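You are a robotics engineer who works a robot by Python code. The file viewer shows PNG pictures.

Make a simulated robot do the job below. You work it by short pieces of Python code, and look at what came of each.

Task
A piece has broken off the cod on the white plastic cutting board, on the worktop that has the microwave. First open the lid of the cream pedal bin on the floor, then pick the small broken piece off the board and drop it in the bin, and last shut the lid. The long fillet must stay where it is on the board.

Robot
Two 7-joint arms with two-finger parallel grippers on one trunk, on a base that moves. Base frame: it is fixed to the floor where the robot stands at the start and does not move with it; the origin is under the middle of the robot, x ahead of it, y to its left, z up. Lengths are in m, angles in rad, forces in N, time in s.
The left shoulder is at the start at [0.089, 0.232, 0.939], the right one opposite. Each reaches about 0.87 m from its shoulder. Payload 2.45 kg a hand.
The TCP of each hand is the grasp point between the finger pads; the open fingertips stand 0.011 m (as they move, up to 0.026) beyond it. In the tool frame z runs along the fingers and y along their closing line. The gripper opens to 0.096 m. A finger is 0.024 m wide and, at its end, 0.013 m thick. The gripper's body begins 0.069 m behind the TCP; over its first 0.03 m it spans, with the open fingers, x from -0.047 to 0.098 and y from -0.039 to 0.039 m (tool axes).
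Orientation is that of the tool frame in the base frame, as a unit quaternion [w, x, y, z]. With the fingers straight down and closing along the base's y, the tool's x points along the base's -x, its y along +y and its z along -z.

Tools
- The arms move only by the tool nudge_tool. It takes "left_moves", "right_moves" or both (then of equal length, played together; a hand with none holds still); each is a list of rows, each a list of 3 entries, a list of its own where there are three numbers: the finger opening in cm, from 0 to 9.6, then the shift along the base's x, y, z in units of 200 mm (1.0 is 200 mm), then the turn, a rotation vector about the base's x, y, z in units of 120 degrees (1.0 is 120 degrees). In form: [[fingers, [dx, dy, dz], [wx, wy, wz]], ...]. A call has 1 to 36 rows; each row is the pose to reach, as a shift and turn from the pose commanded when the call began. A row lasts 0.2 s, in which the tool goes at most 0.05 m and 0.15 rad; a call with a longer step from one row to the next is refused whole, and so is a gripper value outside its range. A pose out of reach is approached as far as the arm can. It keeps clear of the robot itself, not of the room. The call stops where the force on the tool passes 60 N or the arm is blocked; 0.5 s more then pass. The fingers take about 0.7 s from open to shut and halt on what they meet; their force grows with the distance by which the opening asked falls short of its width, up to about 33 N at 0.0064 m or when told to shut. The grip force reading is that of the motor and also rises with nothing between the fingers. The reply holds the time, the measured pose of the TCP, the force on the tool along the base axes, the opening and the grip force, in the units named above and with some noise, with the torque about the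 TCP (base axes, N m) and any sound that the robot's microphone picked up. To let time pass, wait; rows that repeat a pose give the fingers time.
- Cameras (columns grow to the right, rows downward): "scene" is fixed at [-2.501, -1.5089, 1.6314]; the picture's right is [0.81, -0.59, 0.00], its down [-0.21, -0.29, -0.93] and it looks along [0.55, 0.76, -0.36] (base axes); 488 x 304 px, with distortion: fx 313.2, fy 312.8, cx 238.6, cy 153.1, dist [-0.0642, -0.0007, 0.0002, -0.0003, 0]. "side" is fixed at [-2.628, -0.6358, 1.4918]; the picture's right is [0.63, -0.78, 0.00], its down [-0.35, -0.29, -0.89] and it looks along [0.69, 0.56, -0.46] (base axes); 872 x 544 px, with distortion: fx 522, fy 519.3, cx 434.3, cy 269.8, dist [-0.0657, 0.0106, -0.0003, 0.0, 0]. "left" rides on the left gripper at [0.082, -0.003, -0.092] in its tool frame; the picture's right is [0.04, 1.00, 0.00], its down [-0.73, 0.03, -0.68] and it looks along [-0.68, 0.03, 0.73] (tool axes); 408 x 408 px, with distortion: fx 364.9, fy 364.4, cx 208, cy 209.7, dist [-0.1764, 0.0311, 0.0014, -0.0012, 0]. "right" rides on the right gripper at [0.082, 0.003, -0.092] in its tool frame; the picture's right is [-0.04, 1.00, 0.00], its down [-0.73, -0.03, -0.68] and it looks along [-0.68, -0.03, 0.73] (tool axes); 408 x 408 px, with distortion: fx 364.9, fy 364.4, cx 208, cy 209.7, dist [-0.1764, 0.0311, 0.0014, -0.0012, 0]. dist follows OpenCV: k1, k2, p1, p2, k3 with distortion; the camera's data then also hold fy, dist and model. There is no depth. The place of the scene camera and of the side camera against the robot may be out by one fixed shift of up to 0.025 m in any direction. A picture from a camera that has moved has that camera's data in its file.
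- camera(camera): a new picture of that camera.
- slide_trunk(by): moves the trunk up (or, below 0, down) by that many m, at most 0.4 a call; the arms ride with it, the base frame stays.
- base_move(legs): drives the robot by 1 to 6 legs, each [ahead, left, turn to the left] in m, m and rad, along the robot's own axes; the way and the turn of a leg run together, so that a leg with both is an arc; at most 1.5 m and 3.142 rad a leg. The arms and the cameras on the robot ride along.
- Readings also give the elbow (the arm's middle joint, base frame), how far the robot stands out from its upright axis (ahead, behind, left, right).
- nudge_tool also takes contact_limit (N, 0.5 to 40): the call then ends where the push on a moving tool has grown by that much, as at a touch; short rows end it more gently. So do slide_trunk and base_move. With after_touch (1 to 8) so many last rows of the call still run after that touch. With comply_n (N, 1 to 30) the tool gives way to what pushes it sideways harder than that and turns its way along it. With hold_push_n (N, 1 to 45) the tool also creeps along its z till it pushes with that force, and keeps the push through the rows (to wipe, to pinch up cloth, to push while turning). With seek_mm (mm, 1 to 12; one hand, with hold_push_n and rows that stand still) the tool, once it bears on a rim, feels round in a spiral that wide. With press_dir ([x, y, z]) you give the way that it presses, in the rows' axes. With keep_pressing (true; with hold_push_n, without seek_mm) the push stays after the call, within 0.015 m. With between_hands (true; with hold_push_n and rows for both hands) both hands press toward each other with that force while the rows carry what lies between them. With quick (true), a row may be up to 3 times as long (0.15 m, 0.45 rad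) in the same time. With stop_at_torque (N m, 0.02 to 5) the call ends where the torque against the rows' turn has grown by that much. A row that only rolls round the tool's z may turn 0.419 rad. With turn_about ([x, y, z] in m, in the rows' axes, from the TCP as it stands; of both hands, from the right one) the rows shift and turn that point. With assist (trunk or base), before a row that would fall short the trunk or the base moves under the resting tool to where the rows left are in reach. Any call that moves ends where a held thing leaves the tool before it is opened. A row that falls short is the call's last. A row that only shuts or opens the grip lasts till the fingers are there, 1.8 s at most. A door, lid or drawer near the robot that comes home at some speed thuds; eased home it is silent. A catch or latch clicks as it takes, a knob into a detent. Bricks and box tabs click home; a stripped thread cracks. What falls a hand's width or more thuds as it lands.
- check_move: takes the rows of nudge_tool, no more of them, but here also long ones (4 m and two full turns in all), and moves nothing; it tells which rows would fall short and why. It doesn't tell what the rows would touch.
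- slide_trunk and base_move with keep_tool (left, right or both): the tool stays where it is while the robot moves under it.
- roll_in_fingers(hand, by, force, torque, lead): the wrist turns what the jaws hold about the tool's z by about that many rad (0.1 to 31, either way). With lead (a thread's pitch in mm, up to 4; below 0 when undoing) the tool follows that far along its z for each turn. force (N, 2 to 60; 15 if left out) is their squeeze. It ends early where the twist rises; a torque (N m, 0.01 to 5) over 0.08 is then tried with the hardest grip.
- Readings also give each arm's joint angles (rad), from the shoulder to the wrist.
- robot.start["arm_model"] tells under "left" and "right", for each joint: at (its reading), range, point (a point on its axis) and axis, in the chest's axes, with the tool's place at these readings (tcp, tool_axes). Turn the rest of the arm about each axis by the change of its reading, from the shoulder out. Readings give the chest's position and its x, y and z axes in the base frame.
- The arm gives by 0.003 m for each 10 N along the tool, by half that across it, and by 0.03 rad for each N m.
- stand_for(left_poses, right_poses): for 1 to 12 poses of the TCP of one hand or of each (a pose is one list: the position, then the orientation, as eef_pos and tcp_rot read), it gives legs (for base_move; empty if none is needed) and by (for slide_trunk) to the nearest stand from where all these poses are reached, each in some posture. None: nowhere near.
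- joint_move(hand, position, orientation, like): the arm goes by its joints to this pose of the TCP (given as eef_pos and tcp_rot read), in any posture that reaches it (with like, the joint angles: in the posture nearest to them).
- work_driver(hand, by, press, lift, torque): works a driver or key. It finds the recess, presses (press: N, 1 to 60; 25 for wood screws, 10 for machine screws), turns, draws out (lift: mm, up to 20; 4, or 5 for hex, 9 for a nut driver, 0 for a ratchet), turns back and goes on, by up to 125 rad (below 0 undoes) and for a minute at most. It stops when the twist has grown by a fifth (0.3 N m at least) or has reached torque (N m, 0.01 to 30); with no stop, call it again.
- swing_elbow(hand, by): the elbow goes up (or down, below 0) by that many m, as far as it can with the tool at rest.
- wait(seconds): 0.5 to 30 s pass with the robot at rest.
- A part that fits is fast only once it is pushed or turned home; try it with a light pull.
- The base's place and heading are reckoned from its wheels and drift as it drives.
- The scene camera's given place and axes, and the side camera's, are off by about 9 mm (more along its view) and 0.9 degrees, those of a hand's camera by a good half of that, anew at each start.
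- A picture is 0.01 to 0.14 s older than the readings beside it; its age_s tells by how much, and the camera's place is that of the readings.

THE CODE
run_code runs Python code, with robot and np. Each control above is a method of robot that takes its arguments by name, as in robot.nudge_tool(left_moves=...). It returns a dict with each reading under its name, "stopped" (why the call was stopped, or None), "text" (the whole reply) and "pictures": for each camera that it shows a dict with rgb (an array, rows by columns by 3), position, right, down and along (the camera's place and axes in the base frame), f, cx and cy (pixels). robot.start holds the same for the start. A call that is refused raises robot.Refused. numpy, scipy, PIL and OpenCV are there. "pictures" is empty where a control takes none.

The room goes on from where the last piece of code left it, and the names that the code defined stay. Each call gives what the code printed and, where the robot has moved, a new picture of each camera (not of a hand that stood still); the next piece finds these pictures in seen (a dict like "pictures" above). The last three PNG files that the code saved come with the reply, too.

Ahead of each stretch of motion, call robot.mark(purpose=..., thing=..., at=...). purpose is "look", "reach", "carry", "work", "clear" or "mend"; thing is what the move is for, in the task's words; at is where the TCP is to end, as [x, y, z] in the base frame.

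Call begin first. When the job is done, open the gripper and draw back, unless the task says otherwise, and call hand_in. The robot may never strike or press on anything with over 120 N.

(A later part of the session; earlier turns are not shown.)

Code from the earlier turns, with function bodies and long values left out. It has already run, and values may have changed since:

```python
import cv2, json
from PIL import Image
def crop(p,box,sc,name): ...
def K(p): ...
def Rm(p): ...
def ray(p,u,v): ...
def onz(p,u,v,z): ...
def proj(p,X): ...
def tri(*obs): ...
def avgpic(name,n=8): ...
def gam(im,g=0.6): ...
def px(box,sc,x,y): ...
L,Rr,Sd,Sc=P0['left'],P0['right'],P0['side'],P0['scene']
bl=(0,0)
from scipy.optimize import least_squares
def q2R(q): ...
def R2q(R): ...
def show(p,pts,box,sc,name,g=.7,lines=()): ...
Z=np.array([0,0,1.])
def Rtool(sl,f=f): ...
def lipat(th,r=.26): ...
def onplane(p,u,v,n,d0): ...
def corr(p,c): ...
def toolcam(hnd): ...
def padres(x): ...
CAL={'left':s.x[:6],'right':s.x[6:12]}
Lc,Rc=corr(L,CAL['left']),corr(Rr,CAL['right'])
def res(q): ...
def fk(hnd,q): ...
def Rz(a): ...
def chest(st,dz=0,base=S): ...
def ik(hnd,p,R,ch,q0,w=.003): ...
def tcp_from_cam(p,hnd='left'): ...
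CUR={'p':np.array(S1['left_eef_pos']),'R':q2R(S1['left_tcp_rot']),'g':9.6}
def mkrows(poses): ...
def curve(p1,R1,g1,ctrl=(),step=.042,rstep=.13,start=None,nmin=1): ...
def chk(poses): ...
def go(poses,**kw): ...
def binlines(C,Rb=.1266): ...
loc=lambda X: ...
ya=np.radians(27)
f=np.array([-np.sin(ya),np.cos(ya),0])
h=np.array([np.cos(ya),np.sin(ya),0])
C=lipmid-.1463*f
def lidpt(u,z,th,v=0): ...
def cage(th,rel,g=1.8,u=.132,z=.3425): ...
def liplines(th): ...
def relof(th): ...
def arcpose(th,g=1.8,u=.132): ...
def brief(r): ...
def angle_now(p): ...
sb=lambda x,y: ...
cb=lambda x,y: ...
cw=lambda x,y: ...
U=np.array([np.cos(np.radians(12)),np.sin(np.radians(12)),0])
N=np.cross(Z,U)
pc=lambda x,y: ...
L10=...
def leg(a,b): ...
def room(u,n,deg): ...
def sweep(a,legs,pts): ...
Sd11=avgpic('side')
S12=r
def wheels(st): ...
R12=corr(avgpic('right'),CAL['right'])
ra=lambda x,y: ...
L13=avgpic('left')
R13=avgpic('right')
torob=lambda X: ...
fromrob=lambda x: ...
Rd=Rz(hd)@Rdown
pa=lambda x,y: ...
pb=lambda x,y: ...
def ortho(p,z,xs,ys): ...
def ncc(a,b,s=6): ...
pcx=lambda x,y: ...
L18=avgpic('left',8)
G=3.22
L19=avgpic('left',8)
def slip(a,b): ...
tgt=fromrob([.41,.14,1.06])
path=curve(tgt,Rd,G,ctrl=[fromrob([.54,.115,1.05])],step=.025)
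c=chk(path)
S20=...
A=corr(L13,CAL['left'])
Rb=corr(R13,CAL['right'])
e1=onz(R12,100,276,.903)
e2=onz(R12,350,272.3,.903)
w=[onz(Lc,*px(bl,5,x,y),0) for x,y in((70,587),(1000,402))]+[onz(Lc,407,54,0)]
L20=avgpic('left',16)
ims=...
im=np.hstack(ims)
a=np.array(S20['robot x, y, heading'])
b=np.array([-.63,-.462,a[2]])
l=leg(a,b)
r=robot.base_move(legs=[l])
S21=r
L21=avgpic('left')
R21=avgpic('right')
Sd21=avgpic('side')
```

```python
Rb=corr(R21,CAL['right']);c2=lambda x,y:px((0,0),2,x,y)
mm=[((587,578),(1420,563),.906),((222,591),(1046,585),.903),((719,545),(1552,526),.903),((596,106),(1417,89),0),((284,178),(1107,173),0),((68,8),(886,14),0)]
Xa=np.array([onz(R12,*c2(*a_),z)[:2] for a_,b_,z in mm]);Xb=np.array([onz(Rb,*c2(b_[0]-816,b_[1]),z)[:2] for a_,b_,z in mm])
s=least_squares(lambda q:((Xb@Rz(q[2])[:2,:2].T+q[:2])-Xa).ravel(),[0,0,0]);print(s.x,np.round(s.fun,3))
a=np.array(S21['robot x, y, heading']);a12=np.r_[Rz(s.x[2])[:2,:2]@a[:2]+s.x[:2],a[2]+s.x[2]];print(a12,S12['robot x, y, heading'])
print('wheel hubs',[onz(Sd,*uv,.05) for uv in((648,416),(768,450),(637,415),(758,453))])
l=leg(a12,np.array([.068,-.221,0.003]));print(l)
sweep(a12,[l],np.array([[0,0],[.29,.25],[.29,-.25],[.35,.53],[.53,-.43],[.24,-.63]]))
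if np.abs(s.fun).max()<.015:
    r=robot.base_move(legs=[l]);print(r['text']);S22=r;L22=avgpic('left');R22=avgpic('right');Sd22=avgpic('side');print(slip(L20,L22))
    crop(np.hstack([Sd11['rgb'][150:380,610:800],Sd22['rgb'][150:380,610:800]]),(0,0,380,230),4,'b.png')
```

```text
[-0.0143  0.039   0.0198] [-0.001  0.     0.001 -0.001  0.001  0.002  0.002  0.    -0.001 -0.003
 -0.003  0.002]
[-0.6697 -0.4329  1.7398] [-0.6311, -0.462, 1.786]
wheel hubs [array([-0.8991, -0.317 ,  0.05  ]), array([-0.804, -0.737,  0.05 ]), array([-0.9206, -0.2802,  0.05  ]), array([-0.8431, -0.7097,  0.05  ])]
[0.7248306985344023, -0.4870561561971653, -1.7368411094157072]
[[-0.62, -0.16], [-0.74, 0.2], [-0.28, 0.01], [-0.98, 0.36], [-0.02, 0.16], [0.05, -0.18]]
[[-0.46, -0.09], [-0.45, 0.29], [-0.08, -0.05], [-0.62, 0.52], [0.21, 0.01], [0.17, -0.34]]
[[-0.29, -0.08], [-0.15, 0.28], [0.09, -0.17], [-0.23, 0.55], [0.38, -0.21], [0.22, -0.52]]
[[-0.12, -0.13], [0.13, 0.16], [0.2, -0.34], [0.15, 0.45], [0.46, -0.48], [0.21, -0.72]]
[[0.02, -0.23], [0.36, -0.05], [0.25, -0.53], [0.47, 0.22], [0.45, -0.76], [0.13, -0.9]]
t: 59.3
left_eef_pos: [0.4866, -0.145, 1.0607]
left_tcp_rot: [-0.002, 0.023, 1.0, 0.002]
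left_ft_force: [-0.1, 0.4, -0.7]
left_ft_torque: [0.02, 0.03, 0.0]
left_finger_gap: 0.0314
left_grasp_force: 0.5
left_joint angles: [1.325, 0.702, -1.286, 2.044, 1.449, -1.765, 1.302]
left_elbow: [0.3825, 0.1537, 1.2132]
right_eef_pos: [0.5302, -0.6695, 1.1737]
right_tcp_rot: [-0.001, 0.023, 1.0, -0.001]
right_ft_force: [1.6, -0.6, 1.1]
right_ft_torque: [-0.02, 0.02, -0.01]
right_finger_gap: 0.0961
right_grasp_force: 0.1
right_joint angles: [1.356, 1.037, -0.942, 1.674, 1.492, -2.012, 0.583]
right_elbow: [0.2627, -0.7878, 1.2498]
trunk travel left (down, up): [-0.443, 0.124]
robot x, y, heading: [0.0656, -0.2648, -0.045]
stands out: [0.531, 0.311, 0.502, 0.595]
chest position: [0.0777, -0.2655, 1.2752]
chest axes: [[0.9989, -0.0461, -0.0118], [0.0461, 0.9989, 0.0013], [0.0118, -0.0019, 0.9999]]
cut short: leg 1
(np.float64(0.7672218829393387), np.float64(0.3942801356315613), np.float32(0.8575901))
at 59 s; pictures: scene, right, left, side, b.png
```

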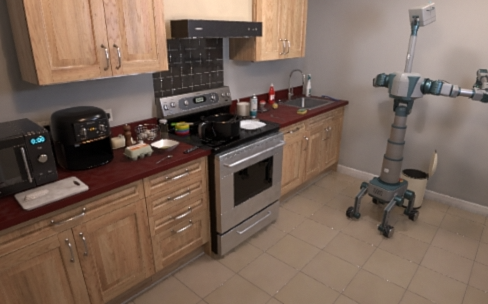

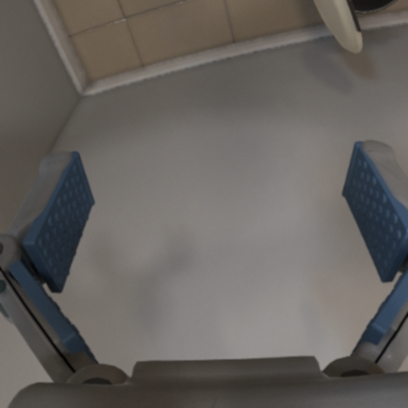

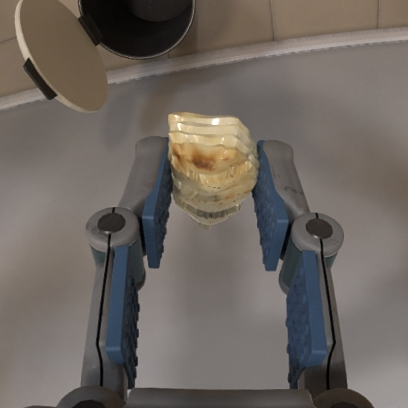

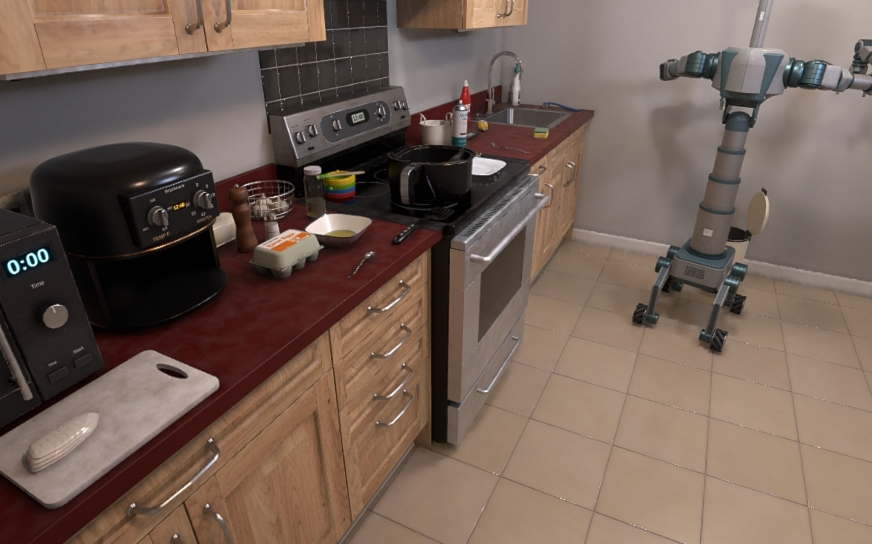

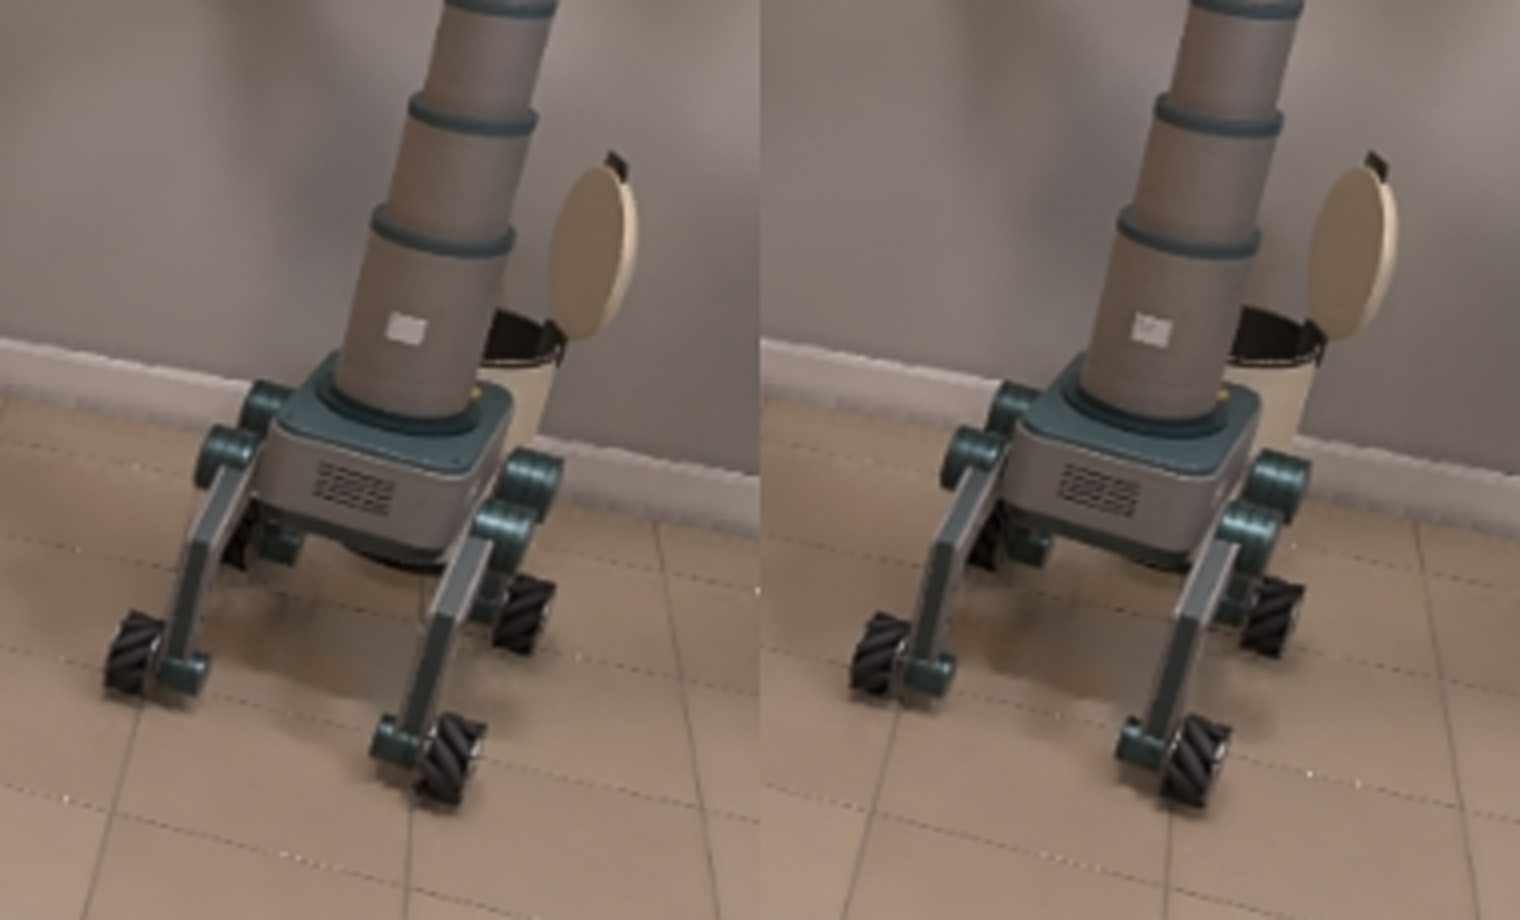

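```python
r=robot.slide_trunk(by=-0.337);print(r['text']);S23=r;L23=avgpic('left',12);print(slip(L20,L23))
crop(gam(np.vstack([L10['rgb'][0:215,0:330],L23['rgb'][0:260,0:330]]),.6),(0,0,330,475),3,'a.png')
crop(gam(L22['rgb'],.6),(0,0,220,130),5,'b.png')
```

```text
t: 64.0
left_eef_pos: [0.4868, -0.1441, 0.7249]
left_tcp_rot: [-0.002, 0.023, 1.0, 0.002]
left_ft_force: [0.7, -0.2, -0.1]
left_ft_torque: [0.01, 0.01, -0.03]
left_finger_gap: 0.0314
left_grasp_force: 0.9
left_joint angles: [1.403, 0.661, -0.986, 2.29, 1.401, -2.016, 1.47]
left_elbow: [0.4364, 0.1429, 0.8041]
right_eef_pos: [0.5302, -0.6696, 0.8367]
right_tcp_rot: [0.0, 0.024, 1.0, 0.0]
right_ft_force: [1.1, 0.0, -0.2]
right_ft_torque: [0.02, 0.06, 0.0]
right_finger_gap: 0.0961
right_grasp_force: 0.0
right_joint angles: [1.634, 1.206, -0.86, 1.937, 1.627, -2.011, 0.707]
right_elbow: [0.279, -0.8205, 0.9103]
trunk travel left (down, up): [-0.106, 0.461]
robot x, y, heading: [0.0657, -0.2646, -0.045]
stands out: [0.531, 0.31, 0.499, 0.623]
chest position: [0.1485, -0.2691, 0.938]
chest axes: [[0.9352, -0.0426, -0.3516], [0.0461, 0.9989, 0.0014], [0.3511, -0.0175, 0.9362]]
(np.float64(0.6482163369655609), np.float64(0.18357300758361816), np.float32(0.9157323))
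at 64 s; pictures: scene, right, left, side, a.png, b.png
```

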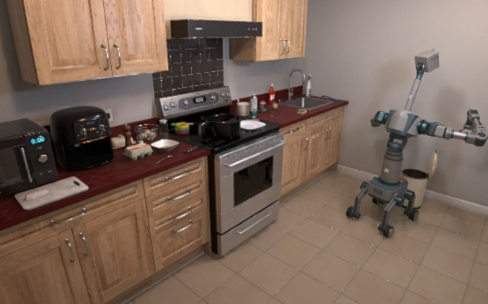

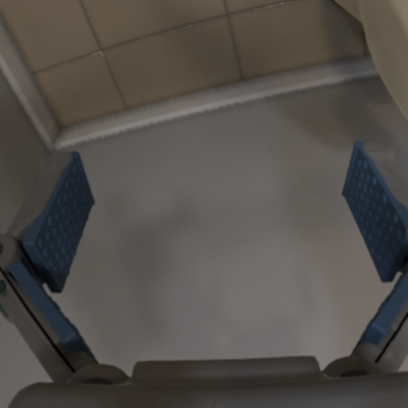

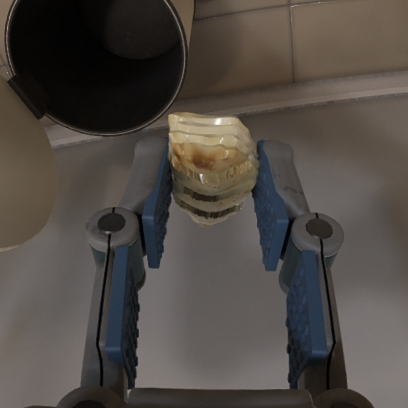

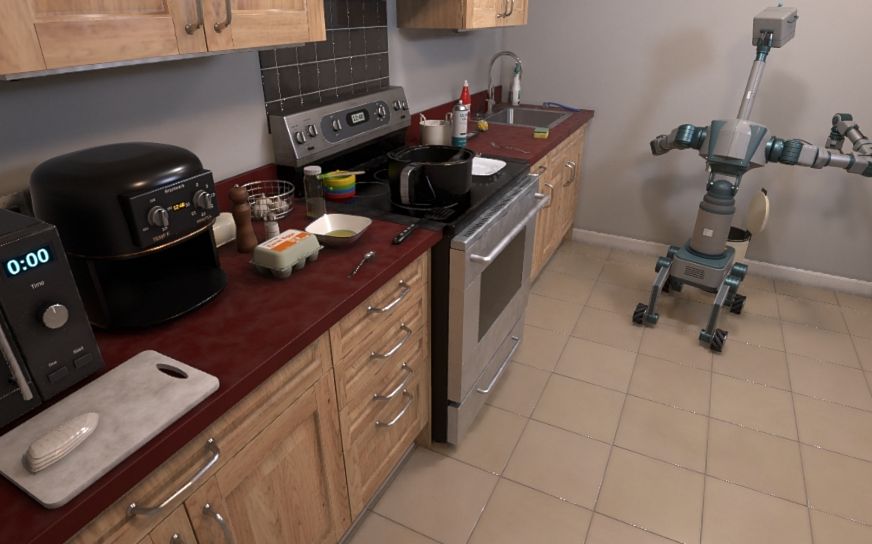

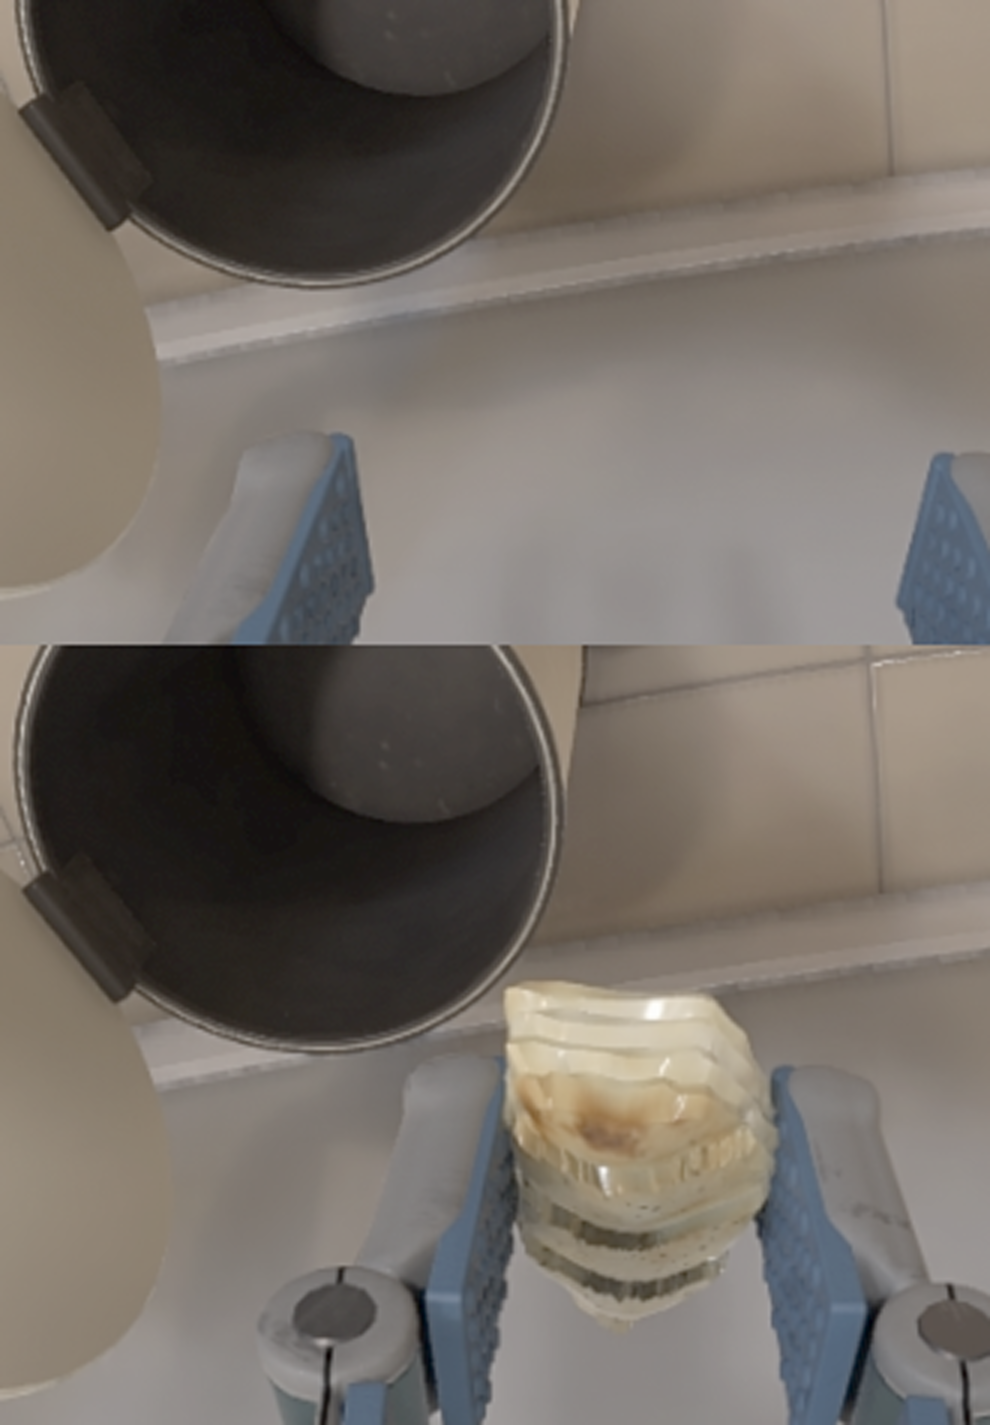

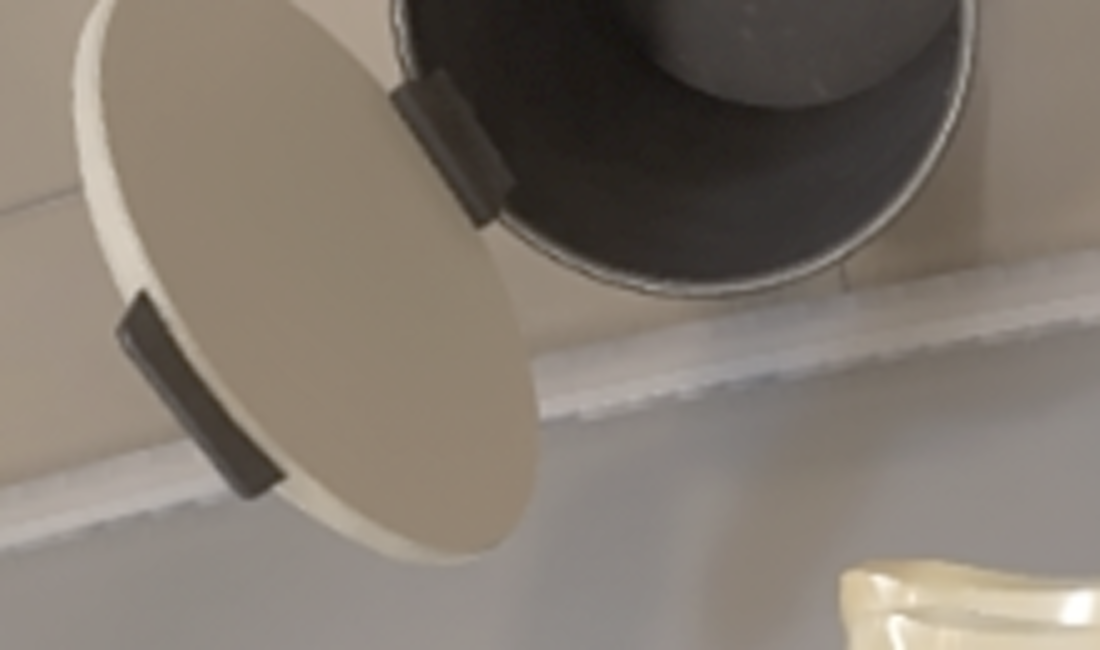

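```python
Ao=corr(L10,CAL['left']);An=corr(L23,CAL['left']);c3=lambda x,y:px((0,0),3,x,y)
mm=[((18,109),(22,889),.347),((110,230),(118,1002),.347),((152,184),(158,947),.345),((893,177),(882,894),0),((449,77),(443,809),.02),((394,35),(385,765),.02)]
Xo=np.array([onz(Ao,*c3(*a_),z)[:2] for a_,b_,z in mm]);Xn=np.array([onz(An,*c3(b_[0],b_[1]-645),z)[:2] for a_,b_,z in mm])
s=least_squares(lambda q:((Xo@Rz(q[2])[:2,:2].T+q[:2])-Xn).ravel(),[0,0,0]);print(s.x,np.round(s.fun,4))
C_old,ya_old=C.copy(),ya
def setbin(Cn,yan):
    global C,ya,f,h
    C=Cn.copy();ya=yan;f=np.array([-np.sin(ya),np.cos(ya),0]);h=np.array([np.cos(ya),np.sin(ya),0])
setbin(Rz(s.x[2])@C_old+[s.x[0],s.x[1],0],ya_old+s.x[2]);print(C,np.degrees(ya))
show(An,[],(0,0,408,408),2.5,'a.png',lines=liplines(91.5)+liplines(0)[:1])
show(corr(L22,CAL['left']),[],(0,0,220,130),5,'b.png',lines=liplines(91.5)+liplines(0)[:1])
CUR['p'],CUR['R']=tcp_from_cam(L23);CUR['g']=G
for sl_,zz in((90,.34),(80,.33),(75,.31)):
    Rdrop=Rtool(sl_,f);pd=C+.025*f-.005*h+zz*Z
    path=curve(pd,Rdrop,G,ctrl=[pd+.2*Z+.02*f],step=.035);c=chk(path)
```

```text
[ 0.0191 -0.0493 -0.0441] [-0.0016 -0.0001 -0.0009 -0.0011  0.0053 -0.0024  0.0007  0.0011 -0.0031
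  0.0004 -0.0004  0.0021]
[ 0.5598 -0.2986  0.    ] 24.473871423763388
12 rows: every row is in reach
13 rows: every row is in reach
13 rows: every row is in reach
at 64 s; pictures: scene, side, a.png, b.png
```

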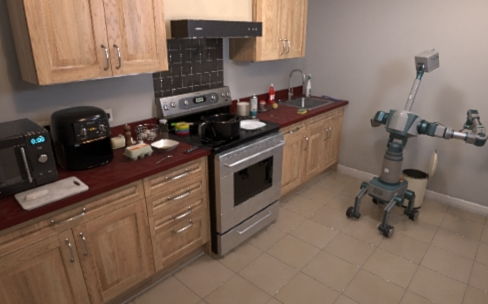

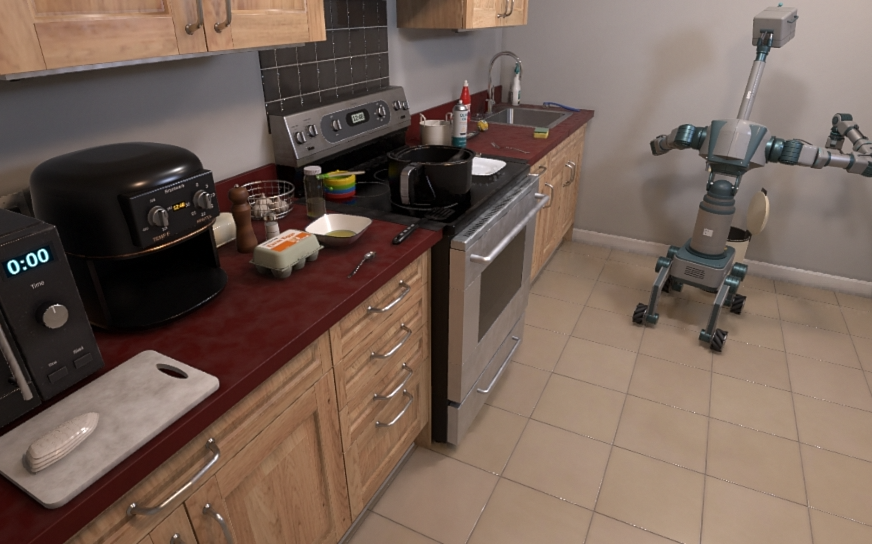

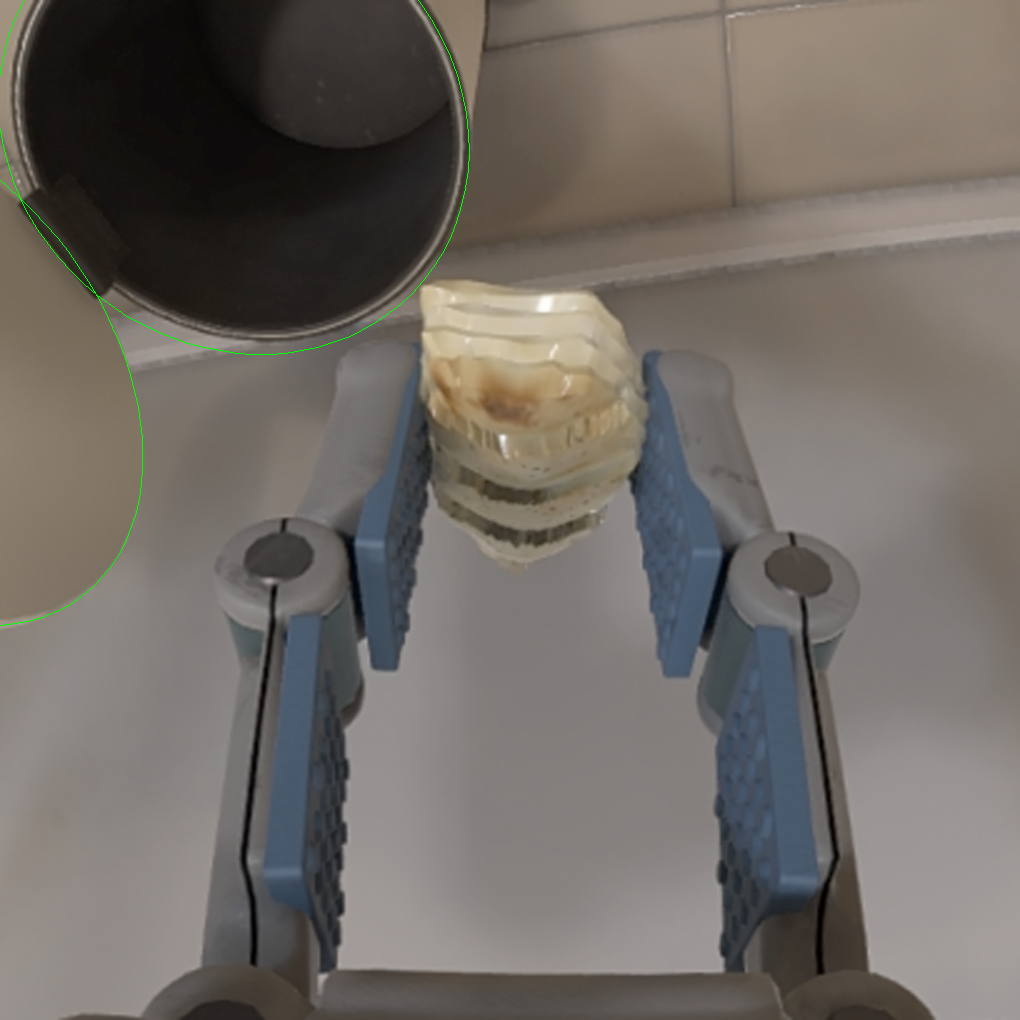

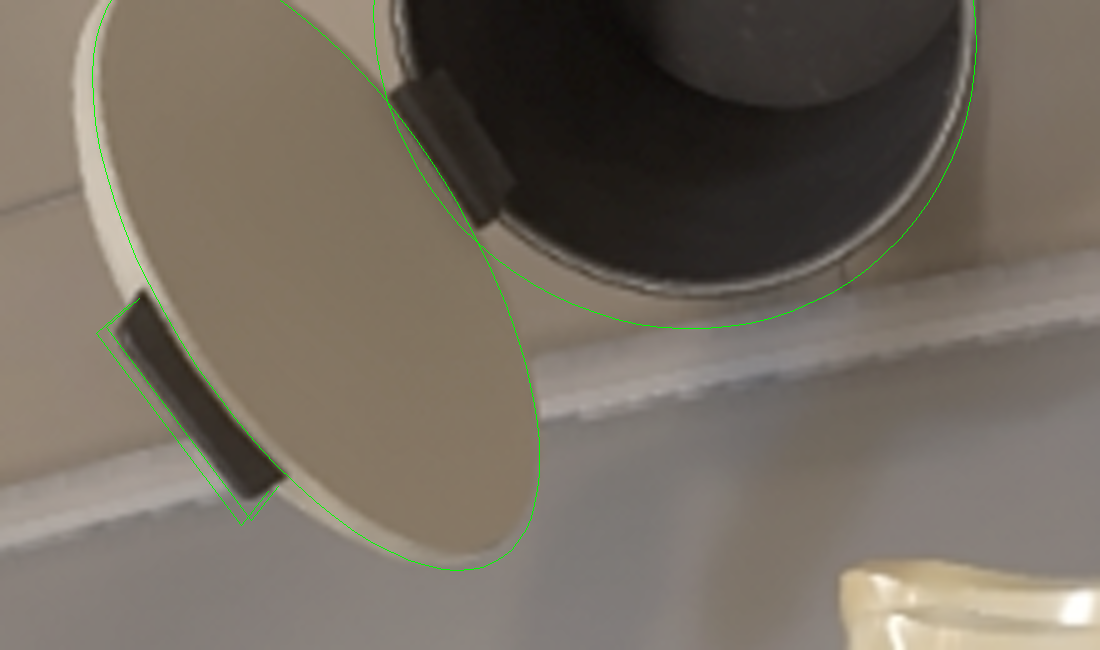

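```python
Rdrop=Rtool(79,f);pd=C+.02*f-.005*h+.325*Z
path=curve(pd,Rdrop,G,ctrl=[pd+.2*Z+.025*f],step=.033)
path=[(CUR['p']*.6+path[0][0]*.4,CUR['R'],G)]+path[:-1]+[(path[-2][0]*.3+pd*.7,Rdrop,G),path[-1]]
c=chk(path)
if 'every row' in c['text']:
    robot.mark(purpose='carry',thing='small broken piece of cod',at=[float(x) for x in pd])
    r=go(path);L24=avgpic('left');S24=r
    show(corr(L24,CAL['left']),[],(0,0,408,408),2,'a.png',lines=liplines(91.5)+liplines(0)[:1])
    crop(gam(avgpic('scene')['rgb'],.8),(370,120,460,220),8,'c.png')
```

```text
16 rows: every row is in reach
t: 67.7
left_eef_pos: [0.5473, -0.2839, 0.3247]
left_tcp_rot: [0.022, -0.21, 0.973, -0.091]
left_ft_force: [0.1, 0.4, 0.1]
left_ft_torque: [0.02, 0.01, 0.0]
left_finger_gap: 0.0314
left_grasp_force: 0.7
left_joint angles: [0.995, 0.23, -1.405, 1.216, 0.723, -1.023, 1.539]
left_elbow: [0.381, 0.0039, 0.6618]
right_eef_pos: [0.5295, -0.6695, 0.8361]
right_tcp_rot: [0.0, 0.024, 1.0, 0.001]
right_ft_force: [-0.3, -0.6, -0.2]
right_ft_torque: [0.03, 0.0, 0.0]
right_finger_gap: 0.0961
right_grasp_force: 0.1
right_joint angles: [1.634, 1.204, -0.86, 1.939, 1.628, -2.012, 0.71]
right_elbow: [0.279, -0.8205, 0.9103]
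left joints allow a turn about the tool's z of: [5.061, -2.269]
trunk travel left (down, up): [-0.106, 0.461]
robot x, y, heading: [0.0656, -0.2646, -0.045]
stands out: [0.531, 0.311, 0.354, 0.624]
chest position: [0.1478, -0.2703, 0.9363]
chest axes: [[0.9351, -0.0423, -0.3517], [0.046, 0.9989, 0.0023], [0.3513, -0.0183, 0.9361]]
at 68 s; pictures: scene, left, side, a.png, c.png
```

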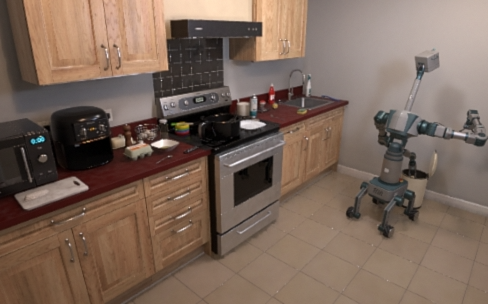

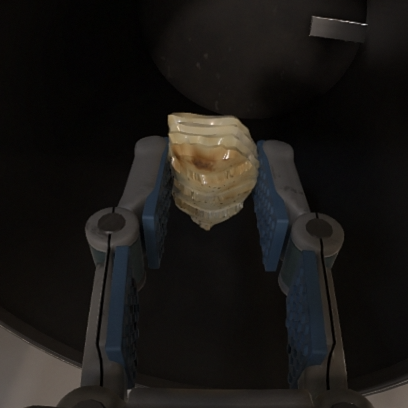

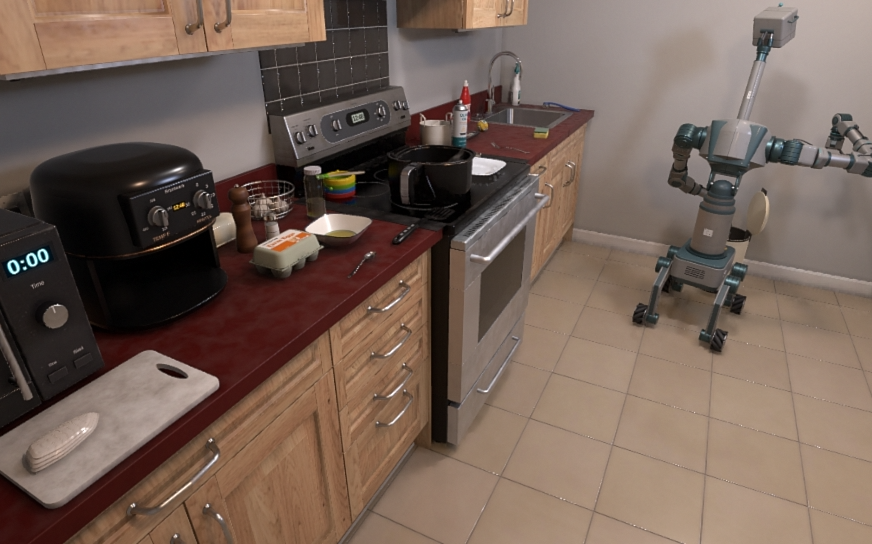

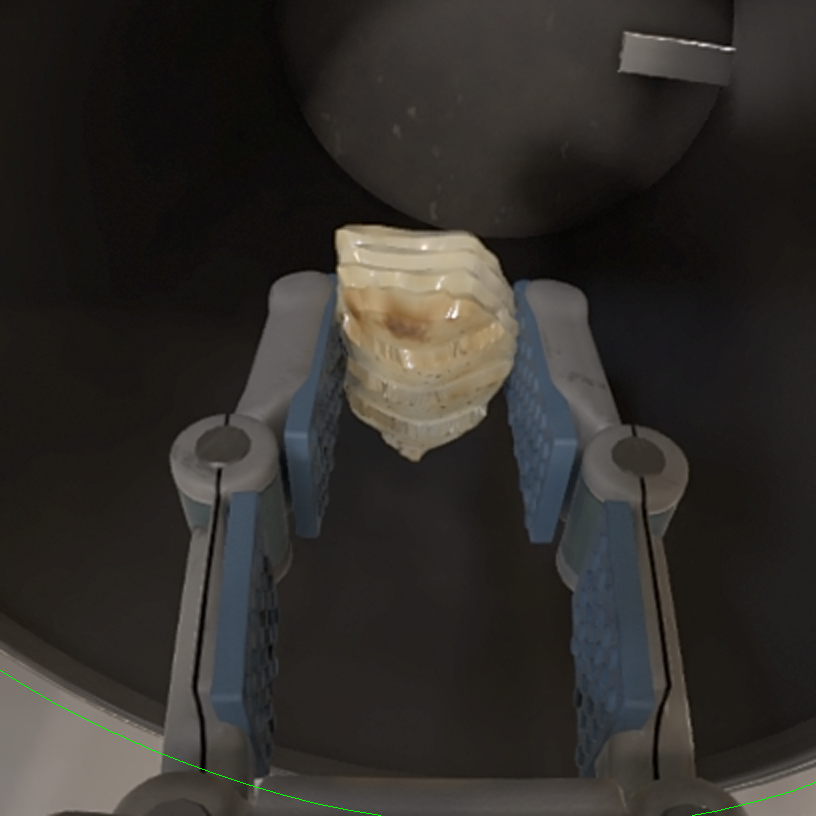

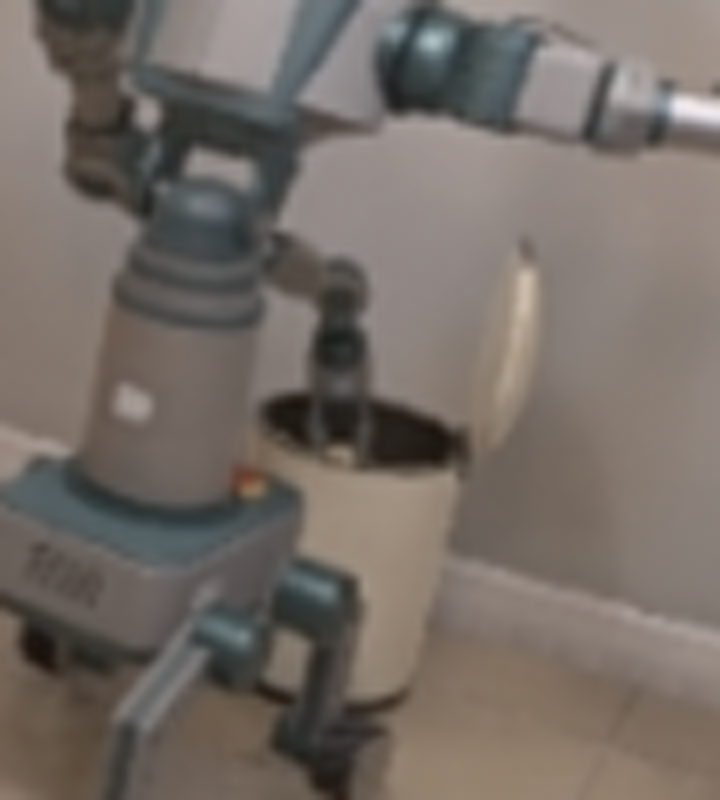

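```python
robot.mark(purpose='clear',thing='small broken piece of cod',at=[float(x) for x in pd])
r=go([(pd,Rdrop,6.5)]);L25=avgpic('left');S25=r
crop(gam(L25['rgb'],.6),(0,0,408,408),2.5,'a.png')
```

```text
t: 69.2
left_eef_pos: [0.546, -0.2849, 0.3247]
left_tcp_rot: [0.021, -0.211, 0.973, -0.094]
left_ft_force: [0.0, -0.1, 0.7]
left_mean force: [-0.24, 0.01, 0.15]
left_ft_torque: [0.02, 0.02, 0.02]
left_finger_gap: 0.0647
left_grasp_force: 0.0
left_joint angles: [0.993, 0.232, -1.403, 1.222, 0.723, -1.023, 1.538]
left_elbow: [0.3832, 0.0051, 0.6607]
right_eef_pos: [0.5295, -0.6695, 0.836]
right_tcp_rot: [0.0, 0.024, 1.0, 0.001]
right_ft_force: [0.6, 0.8, -0.1]
right_mean force: [0.13, 0.19, -0.05]
right_ft_torque: [0.02, 0.0, -0.01]
right_finger_gap: 0.0961
right_grasp_force: 0.0
right_joint angles: [1.634, 1.204, -0.86, 1.939, 1.628, -2.012, 0.71]
right_elbow: [0.2815, -0.819, 0.9087]
left joints allow a turn about the tool's z of: [5.061, -2.269]
trunk travel left (down, up): [-0.106, 0.461]
robot x, y, heading: [0.0656, -0.2646, -0.045]
stands out: [0.531, 0.311, 0.355, 0.624]
chest position: [0.1477, -0.2704, 0.9363]
chest axes: [[0.9352, -0.0423, -0.3517], [0.046, 0.9989, 0.0023], [0.3512, -0.0184, 0.9361]]
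at 69 s; pictures: scene, left, side, a.png
```

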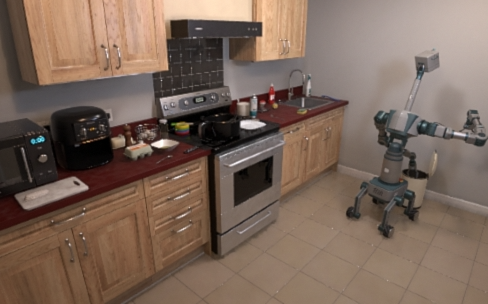

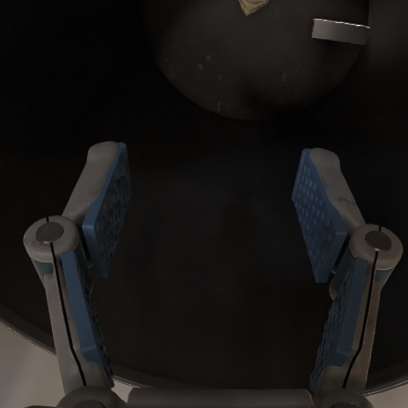

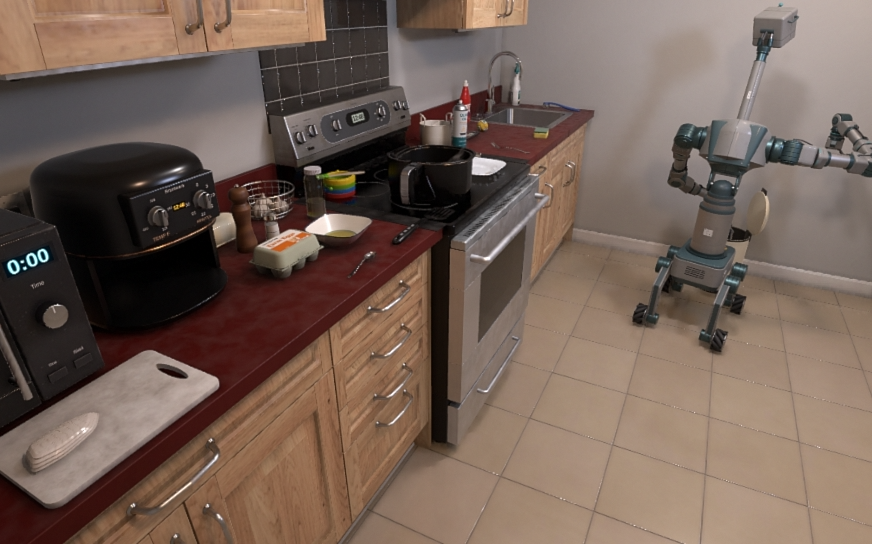

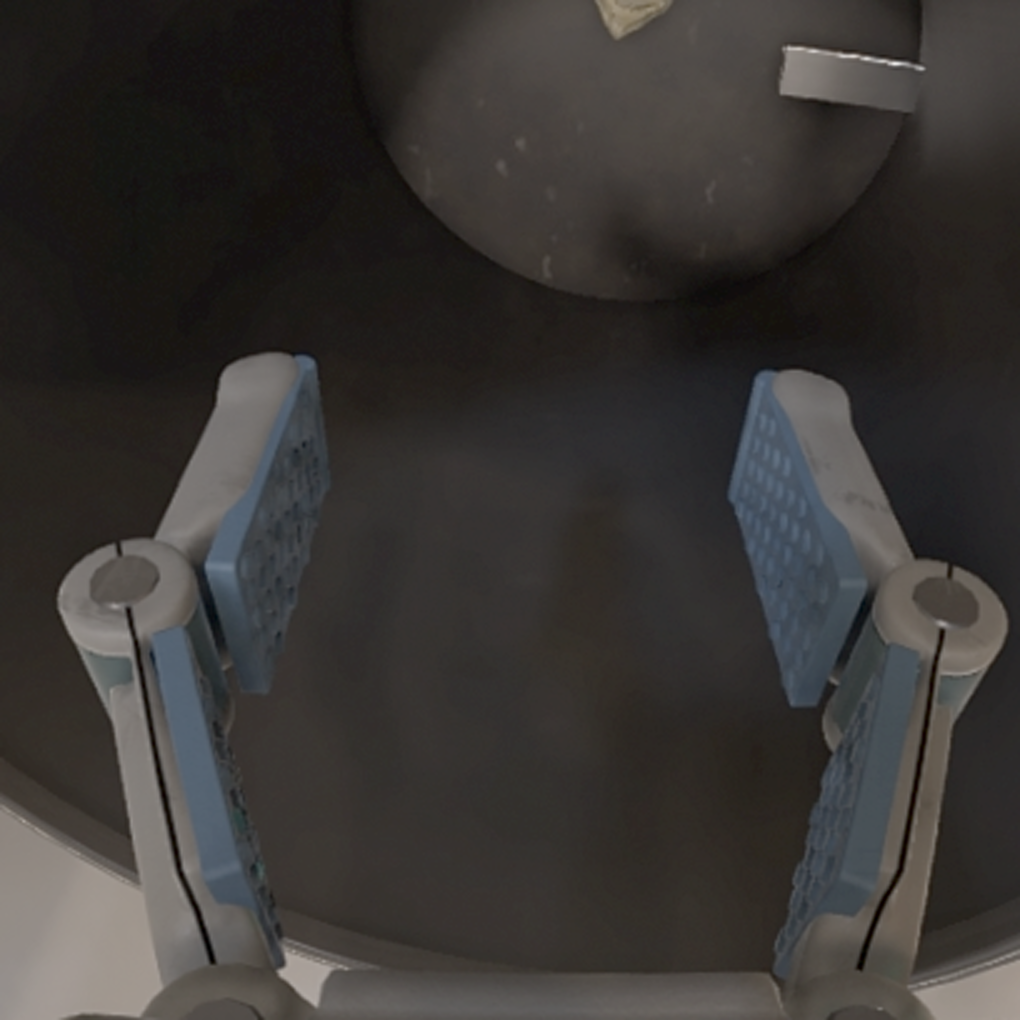

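```python
def closepose(th,off=0.,g=1.8,rel=None):
    rel=float(np.interp(th,[0,45,105],[14,0,-16])) if rel is None else rel
    u=.133+max(0,-np.sin(np.radians(rel)))*g/100
    z=.3547+max(0,-np.tan(np.radians(rel)))*(.1463-u)+off
    R=Rtool(th+rel,f);return lidpt(u,z,th)-.0255*R[:,2]+g/200*R[:,1],R,g
pc_,Rc_,_=closepose(91.5,.006)
hov=pc_+.045*Z+.004*f
path=curve(hov,Rc_,1.8,ctrl=[C+.025*f+.62*Z,C-.03*f+.71*Z],step=.04)
path=[(p,R,float(np.interp(i,[0,2,len(path)-3],[6.5,6.5,1.8]))) for i,(p,R,g) in enumerate(path)]
print([np.round([(p-C)@f,p[2]],3).tolist() for p,R,g in path])
c=chk(path+[closepose(t) for t in np.linspace(91,0,16)]+[(closepose(0)[0]+.05*f+.02*Z,closepose(0)[1],1.8)])
if 'every row' in c['text']:
    robot.mark(purpose='reach',thing='lid of the cream pedal bin',at=[float(x) for x in pc_])
    r=go(path);L26=avgpic('left',12);S26=r;print(tcp_from_cam(L26)[0],CUR['p'])
    show(corr(L26,CAL['left']),[],(0,0,408,408),2.5,'a.png',lines=liplines(91.5)+liplines(0)[:1])
```

```text
[[0.02, 0.362], [0.02, 0.398], [0.019, 0.435], [0.016, 0.472], [0.013, 0.508], [0.007, 0.545], [-0.0, 0.581], [-0.012, 0.616], [-0.029, 0.648], [-0.056, 0.673], [-0.091, 0.681], [-0.127, 0.674]]
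29 rows: every row is in reach
t: 72.2
left_eef_pos: [0.6091, -0.4119, 0.674]
left_tcp_rot: [0.019, -0.21, 0.973, -0.093]
left_ft_force: [0.6, -0.5, -0.1]
left_ft_torque: [0.02, -0.05, -0.02]
left_finger_gap: 0.0183
left_grasp_force: 0.1
left_joint angles: [1.504, -0.009, -1.175, 1.433, 1.04, -1.677, 1.742]
left_elbow: [0.4862, -0.0815, 0.8021]
right_eef_pos: [0.5294, -0.6694, 0.8361]
right_tcp_rot: [0.0, 0.024, 1.0, 0.0]
right_ft_force: [0.3, 0.5, -0.2]
right_ft_torque: [-0.01, 0.03, -0.05]
right_finger_gap: 0.0961
right_grasp_force: 0.0
right_joint angles: [1.637, 1.203, -0.859, 1.941, 1.628, -2.016, 0.716]
right_elbow: [0.28, -0.8189, 0.9076]
left joints allow a turn about the tool's z of: [4.712, -1.745]
trunk travel left (down, up): [-0.106, 0.461]
robot x, y, heading: [0.0656, -0.2646, -0.045]
stands out: [0.588, 0.311, 0.294, 0.624]
chest position: [0.1484, -0.2716, 0.9367]
chest axes: [[0.9348, -0.042, -0.3528], [0.0461, 0.9989, 0.0031], [0.3523, -0.0191, 0.9357]]
[ 0.6117 -0.4111  0.6748] [ 0.6124 -0.4141  0.6737]
at 72 s; pictures: scene, left, side, a.png
```

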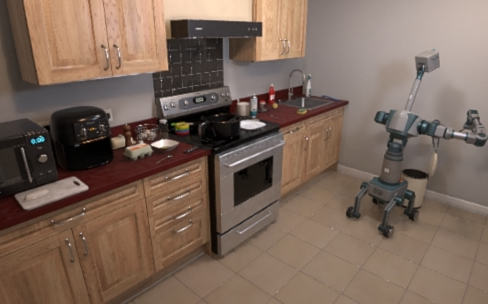

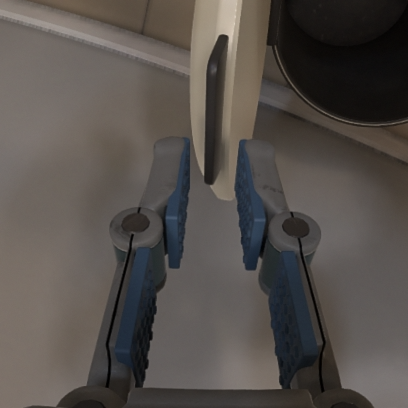

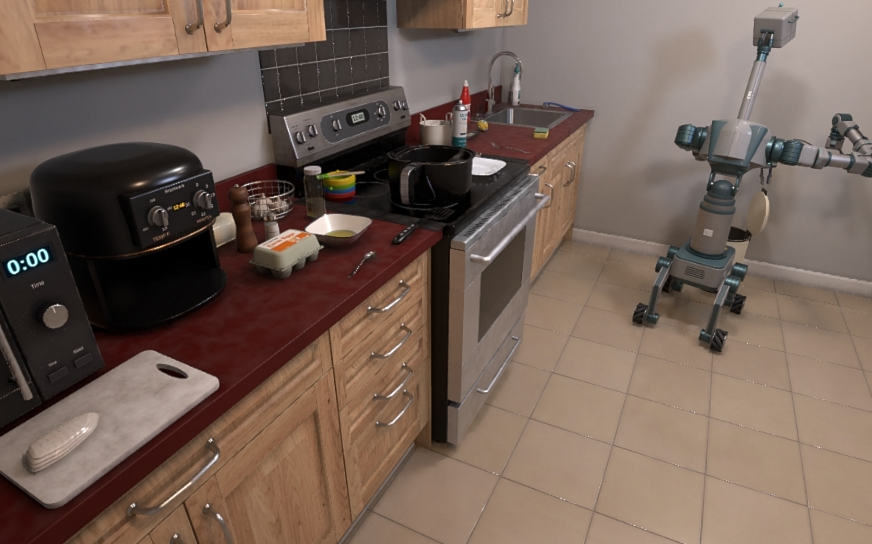

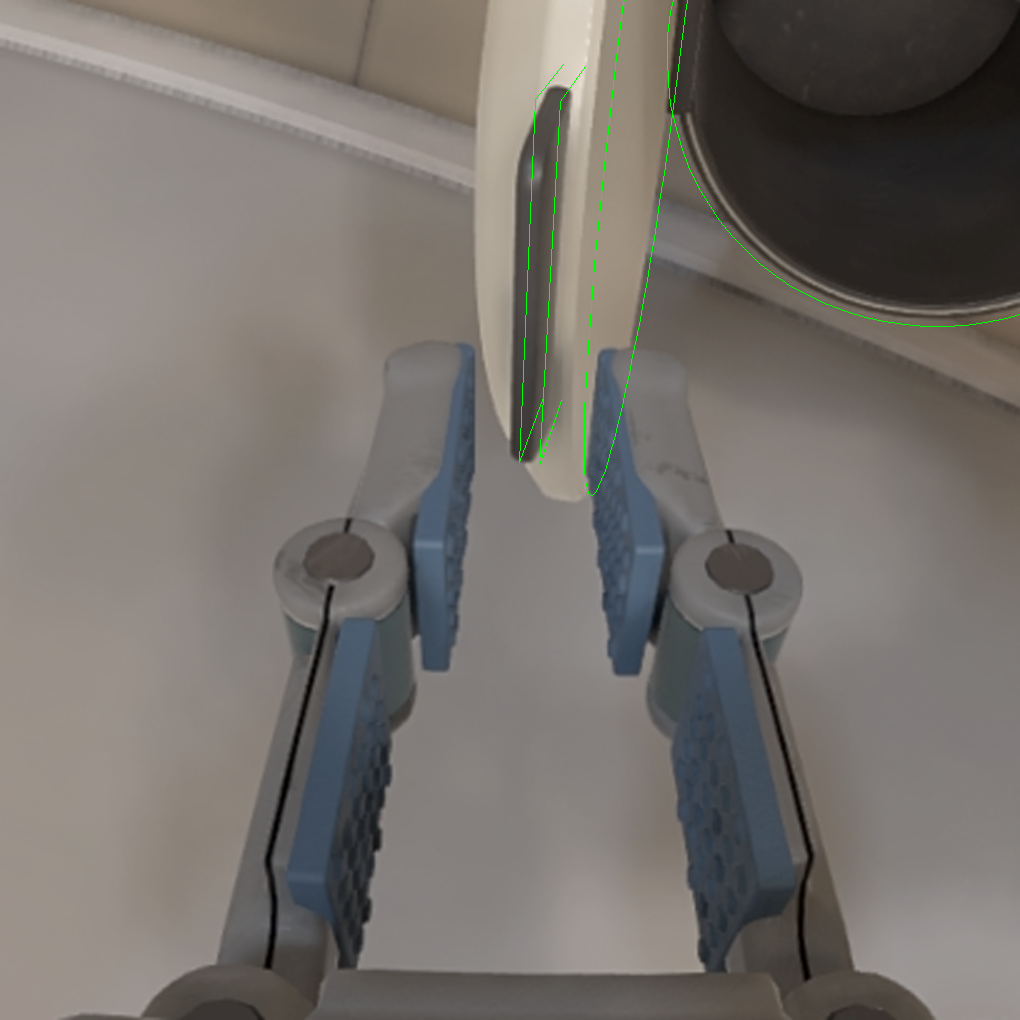

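```python
HU=-.124
CUR['p'],CUR['R']=tcp_from_cam(L26)
pc_,Rc_,_=closepose(91.5,.005)
r=go([(pc_+d*Z,Rc_,1.8) for d in(.026,.012,.003,0)]);L27=avgpic('left',12);print(tcp_from_cam(L27)[0],CUR['p'])
show(corr(L27,CAL['left']),[],(0,0,408,408),2.5,'a.png',lines=liplines(91.5)+liplines(0)[:1])
```

```text
t: 73.4
left_eef_pos: [0.6141, -0.422, 0.6281]
left_tcp_rot: [0.02, -0.211, 0.973, -0.094]
left_ft_force: [0.3, -0.7, 0.0]
left_ft_torque: [-0.02, 0.03, -0.03]
left_finger_gap: 0.0183
left_grasp_force: 0.0
left_joint angles: [1.457, -0.03, -1.232, 1.349, 0.998, -1.581, 1.707]
left_elbow: [0.479, -0.0879, 0.7851]
right_eef_pos: [0.5295, -0.6695, 0.8361]
right_tcp_rot: [0.0, 0.024, 1.0, 0.0]
right_ft_force: [0.3, -0.3, 0.9]
right_ft_torque: [0.01, 0.01, -0.01]
right_finger_gap: 0.0961
right_grasp_force: 0.2
right_joint angles: [1.634, 1.204, -0.86, 1.941, 1.628, -2.014, 0.714]
right_elbow: [0.2818, -0.821, 0.9105]
left joints allow a turn about the tool's z of: [4.712, -1.745]
trunk travel left (down, up): [-0.106, 0.461]
robot x, y, heading: [0.0656, -0.2646, -0.045]
stands out: [0.593, 0.311, 0.291, 0.624]
chest position: [0.1483, -0.2718, 0.9379]
chest axes: [[0.9351, -0.042, -0.3518], [0.046, 0.9989, 0.0031], [0.3513, -0.0191, 0.9361]]
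[ 0.6148 -0.4199  0.6279] [ 0.6144 -0.4187  0.6307]
at 73 s; pictures: scene, left, side, a.png
```

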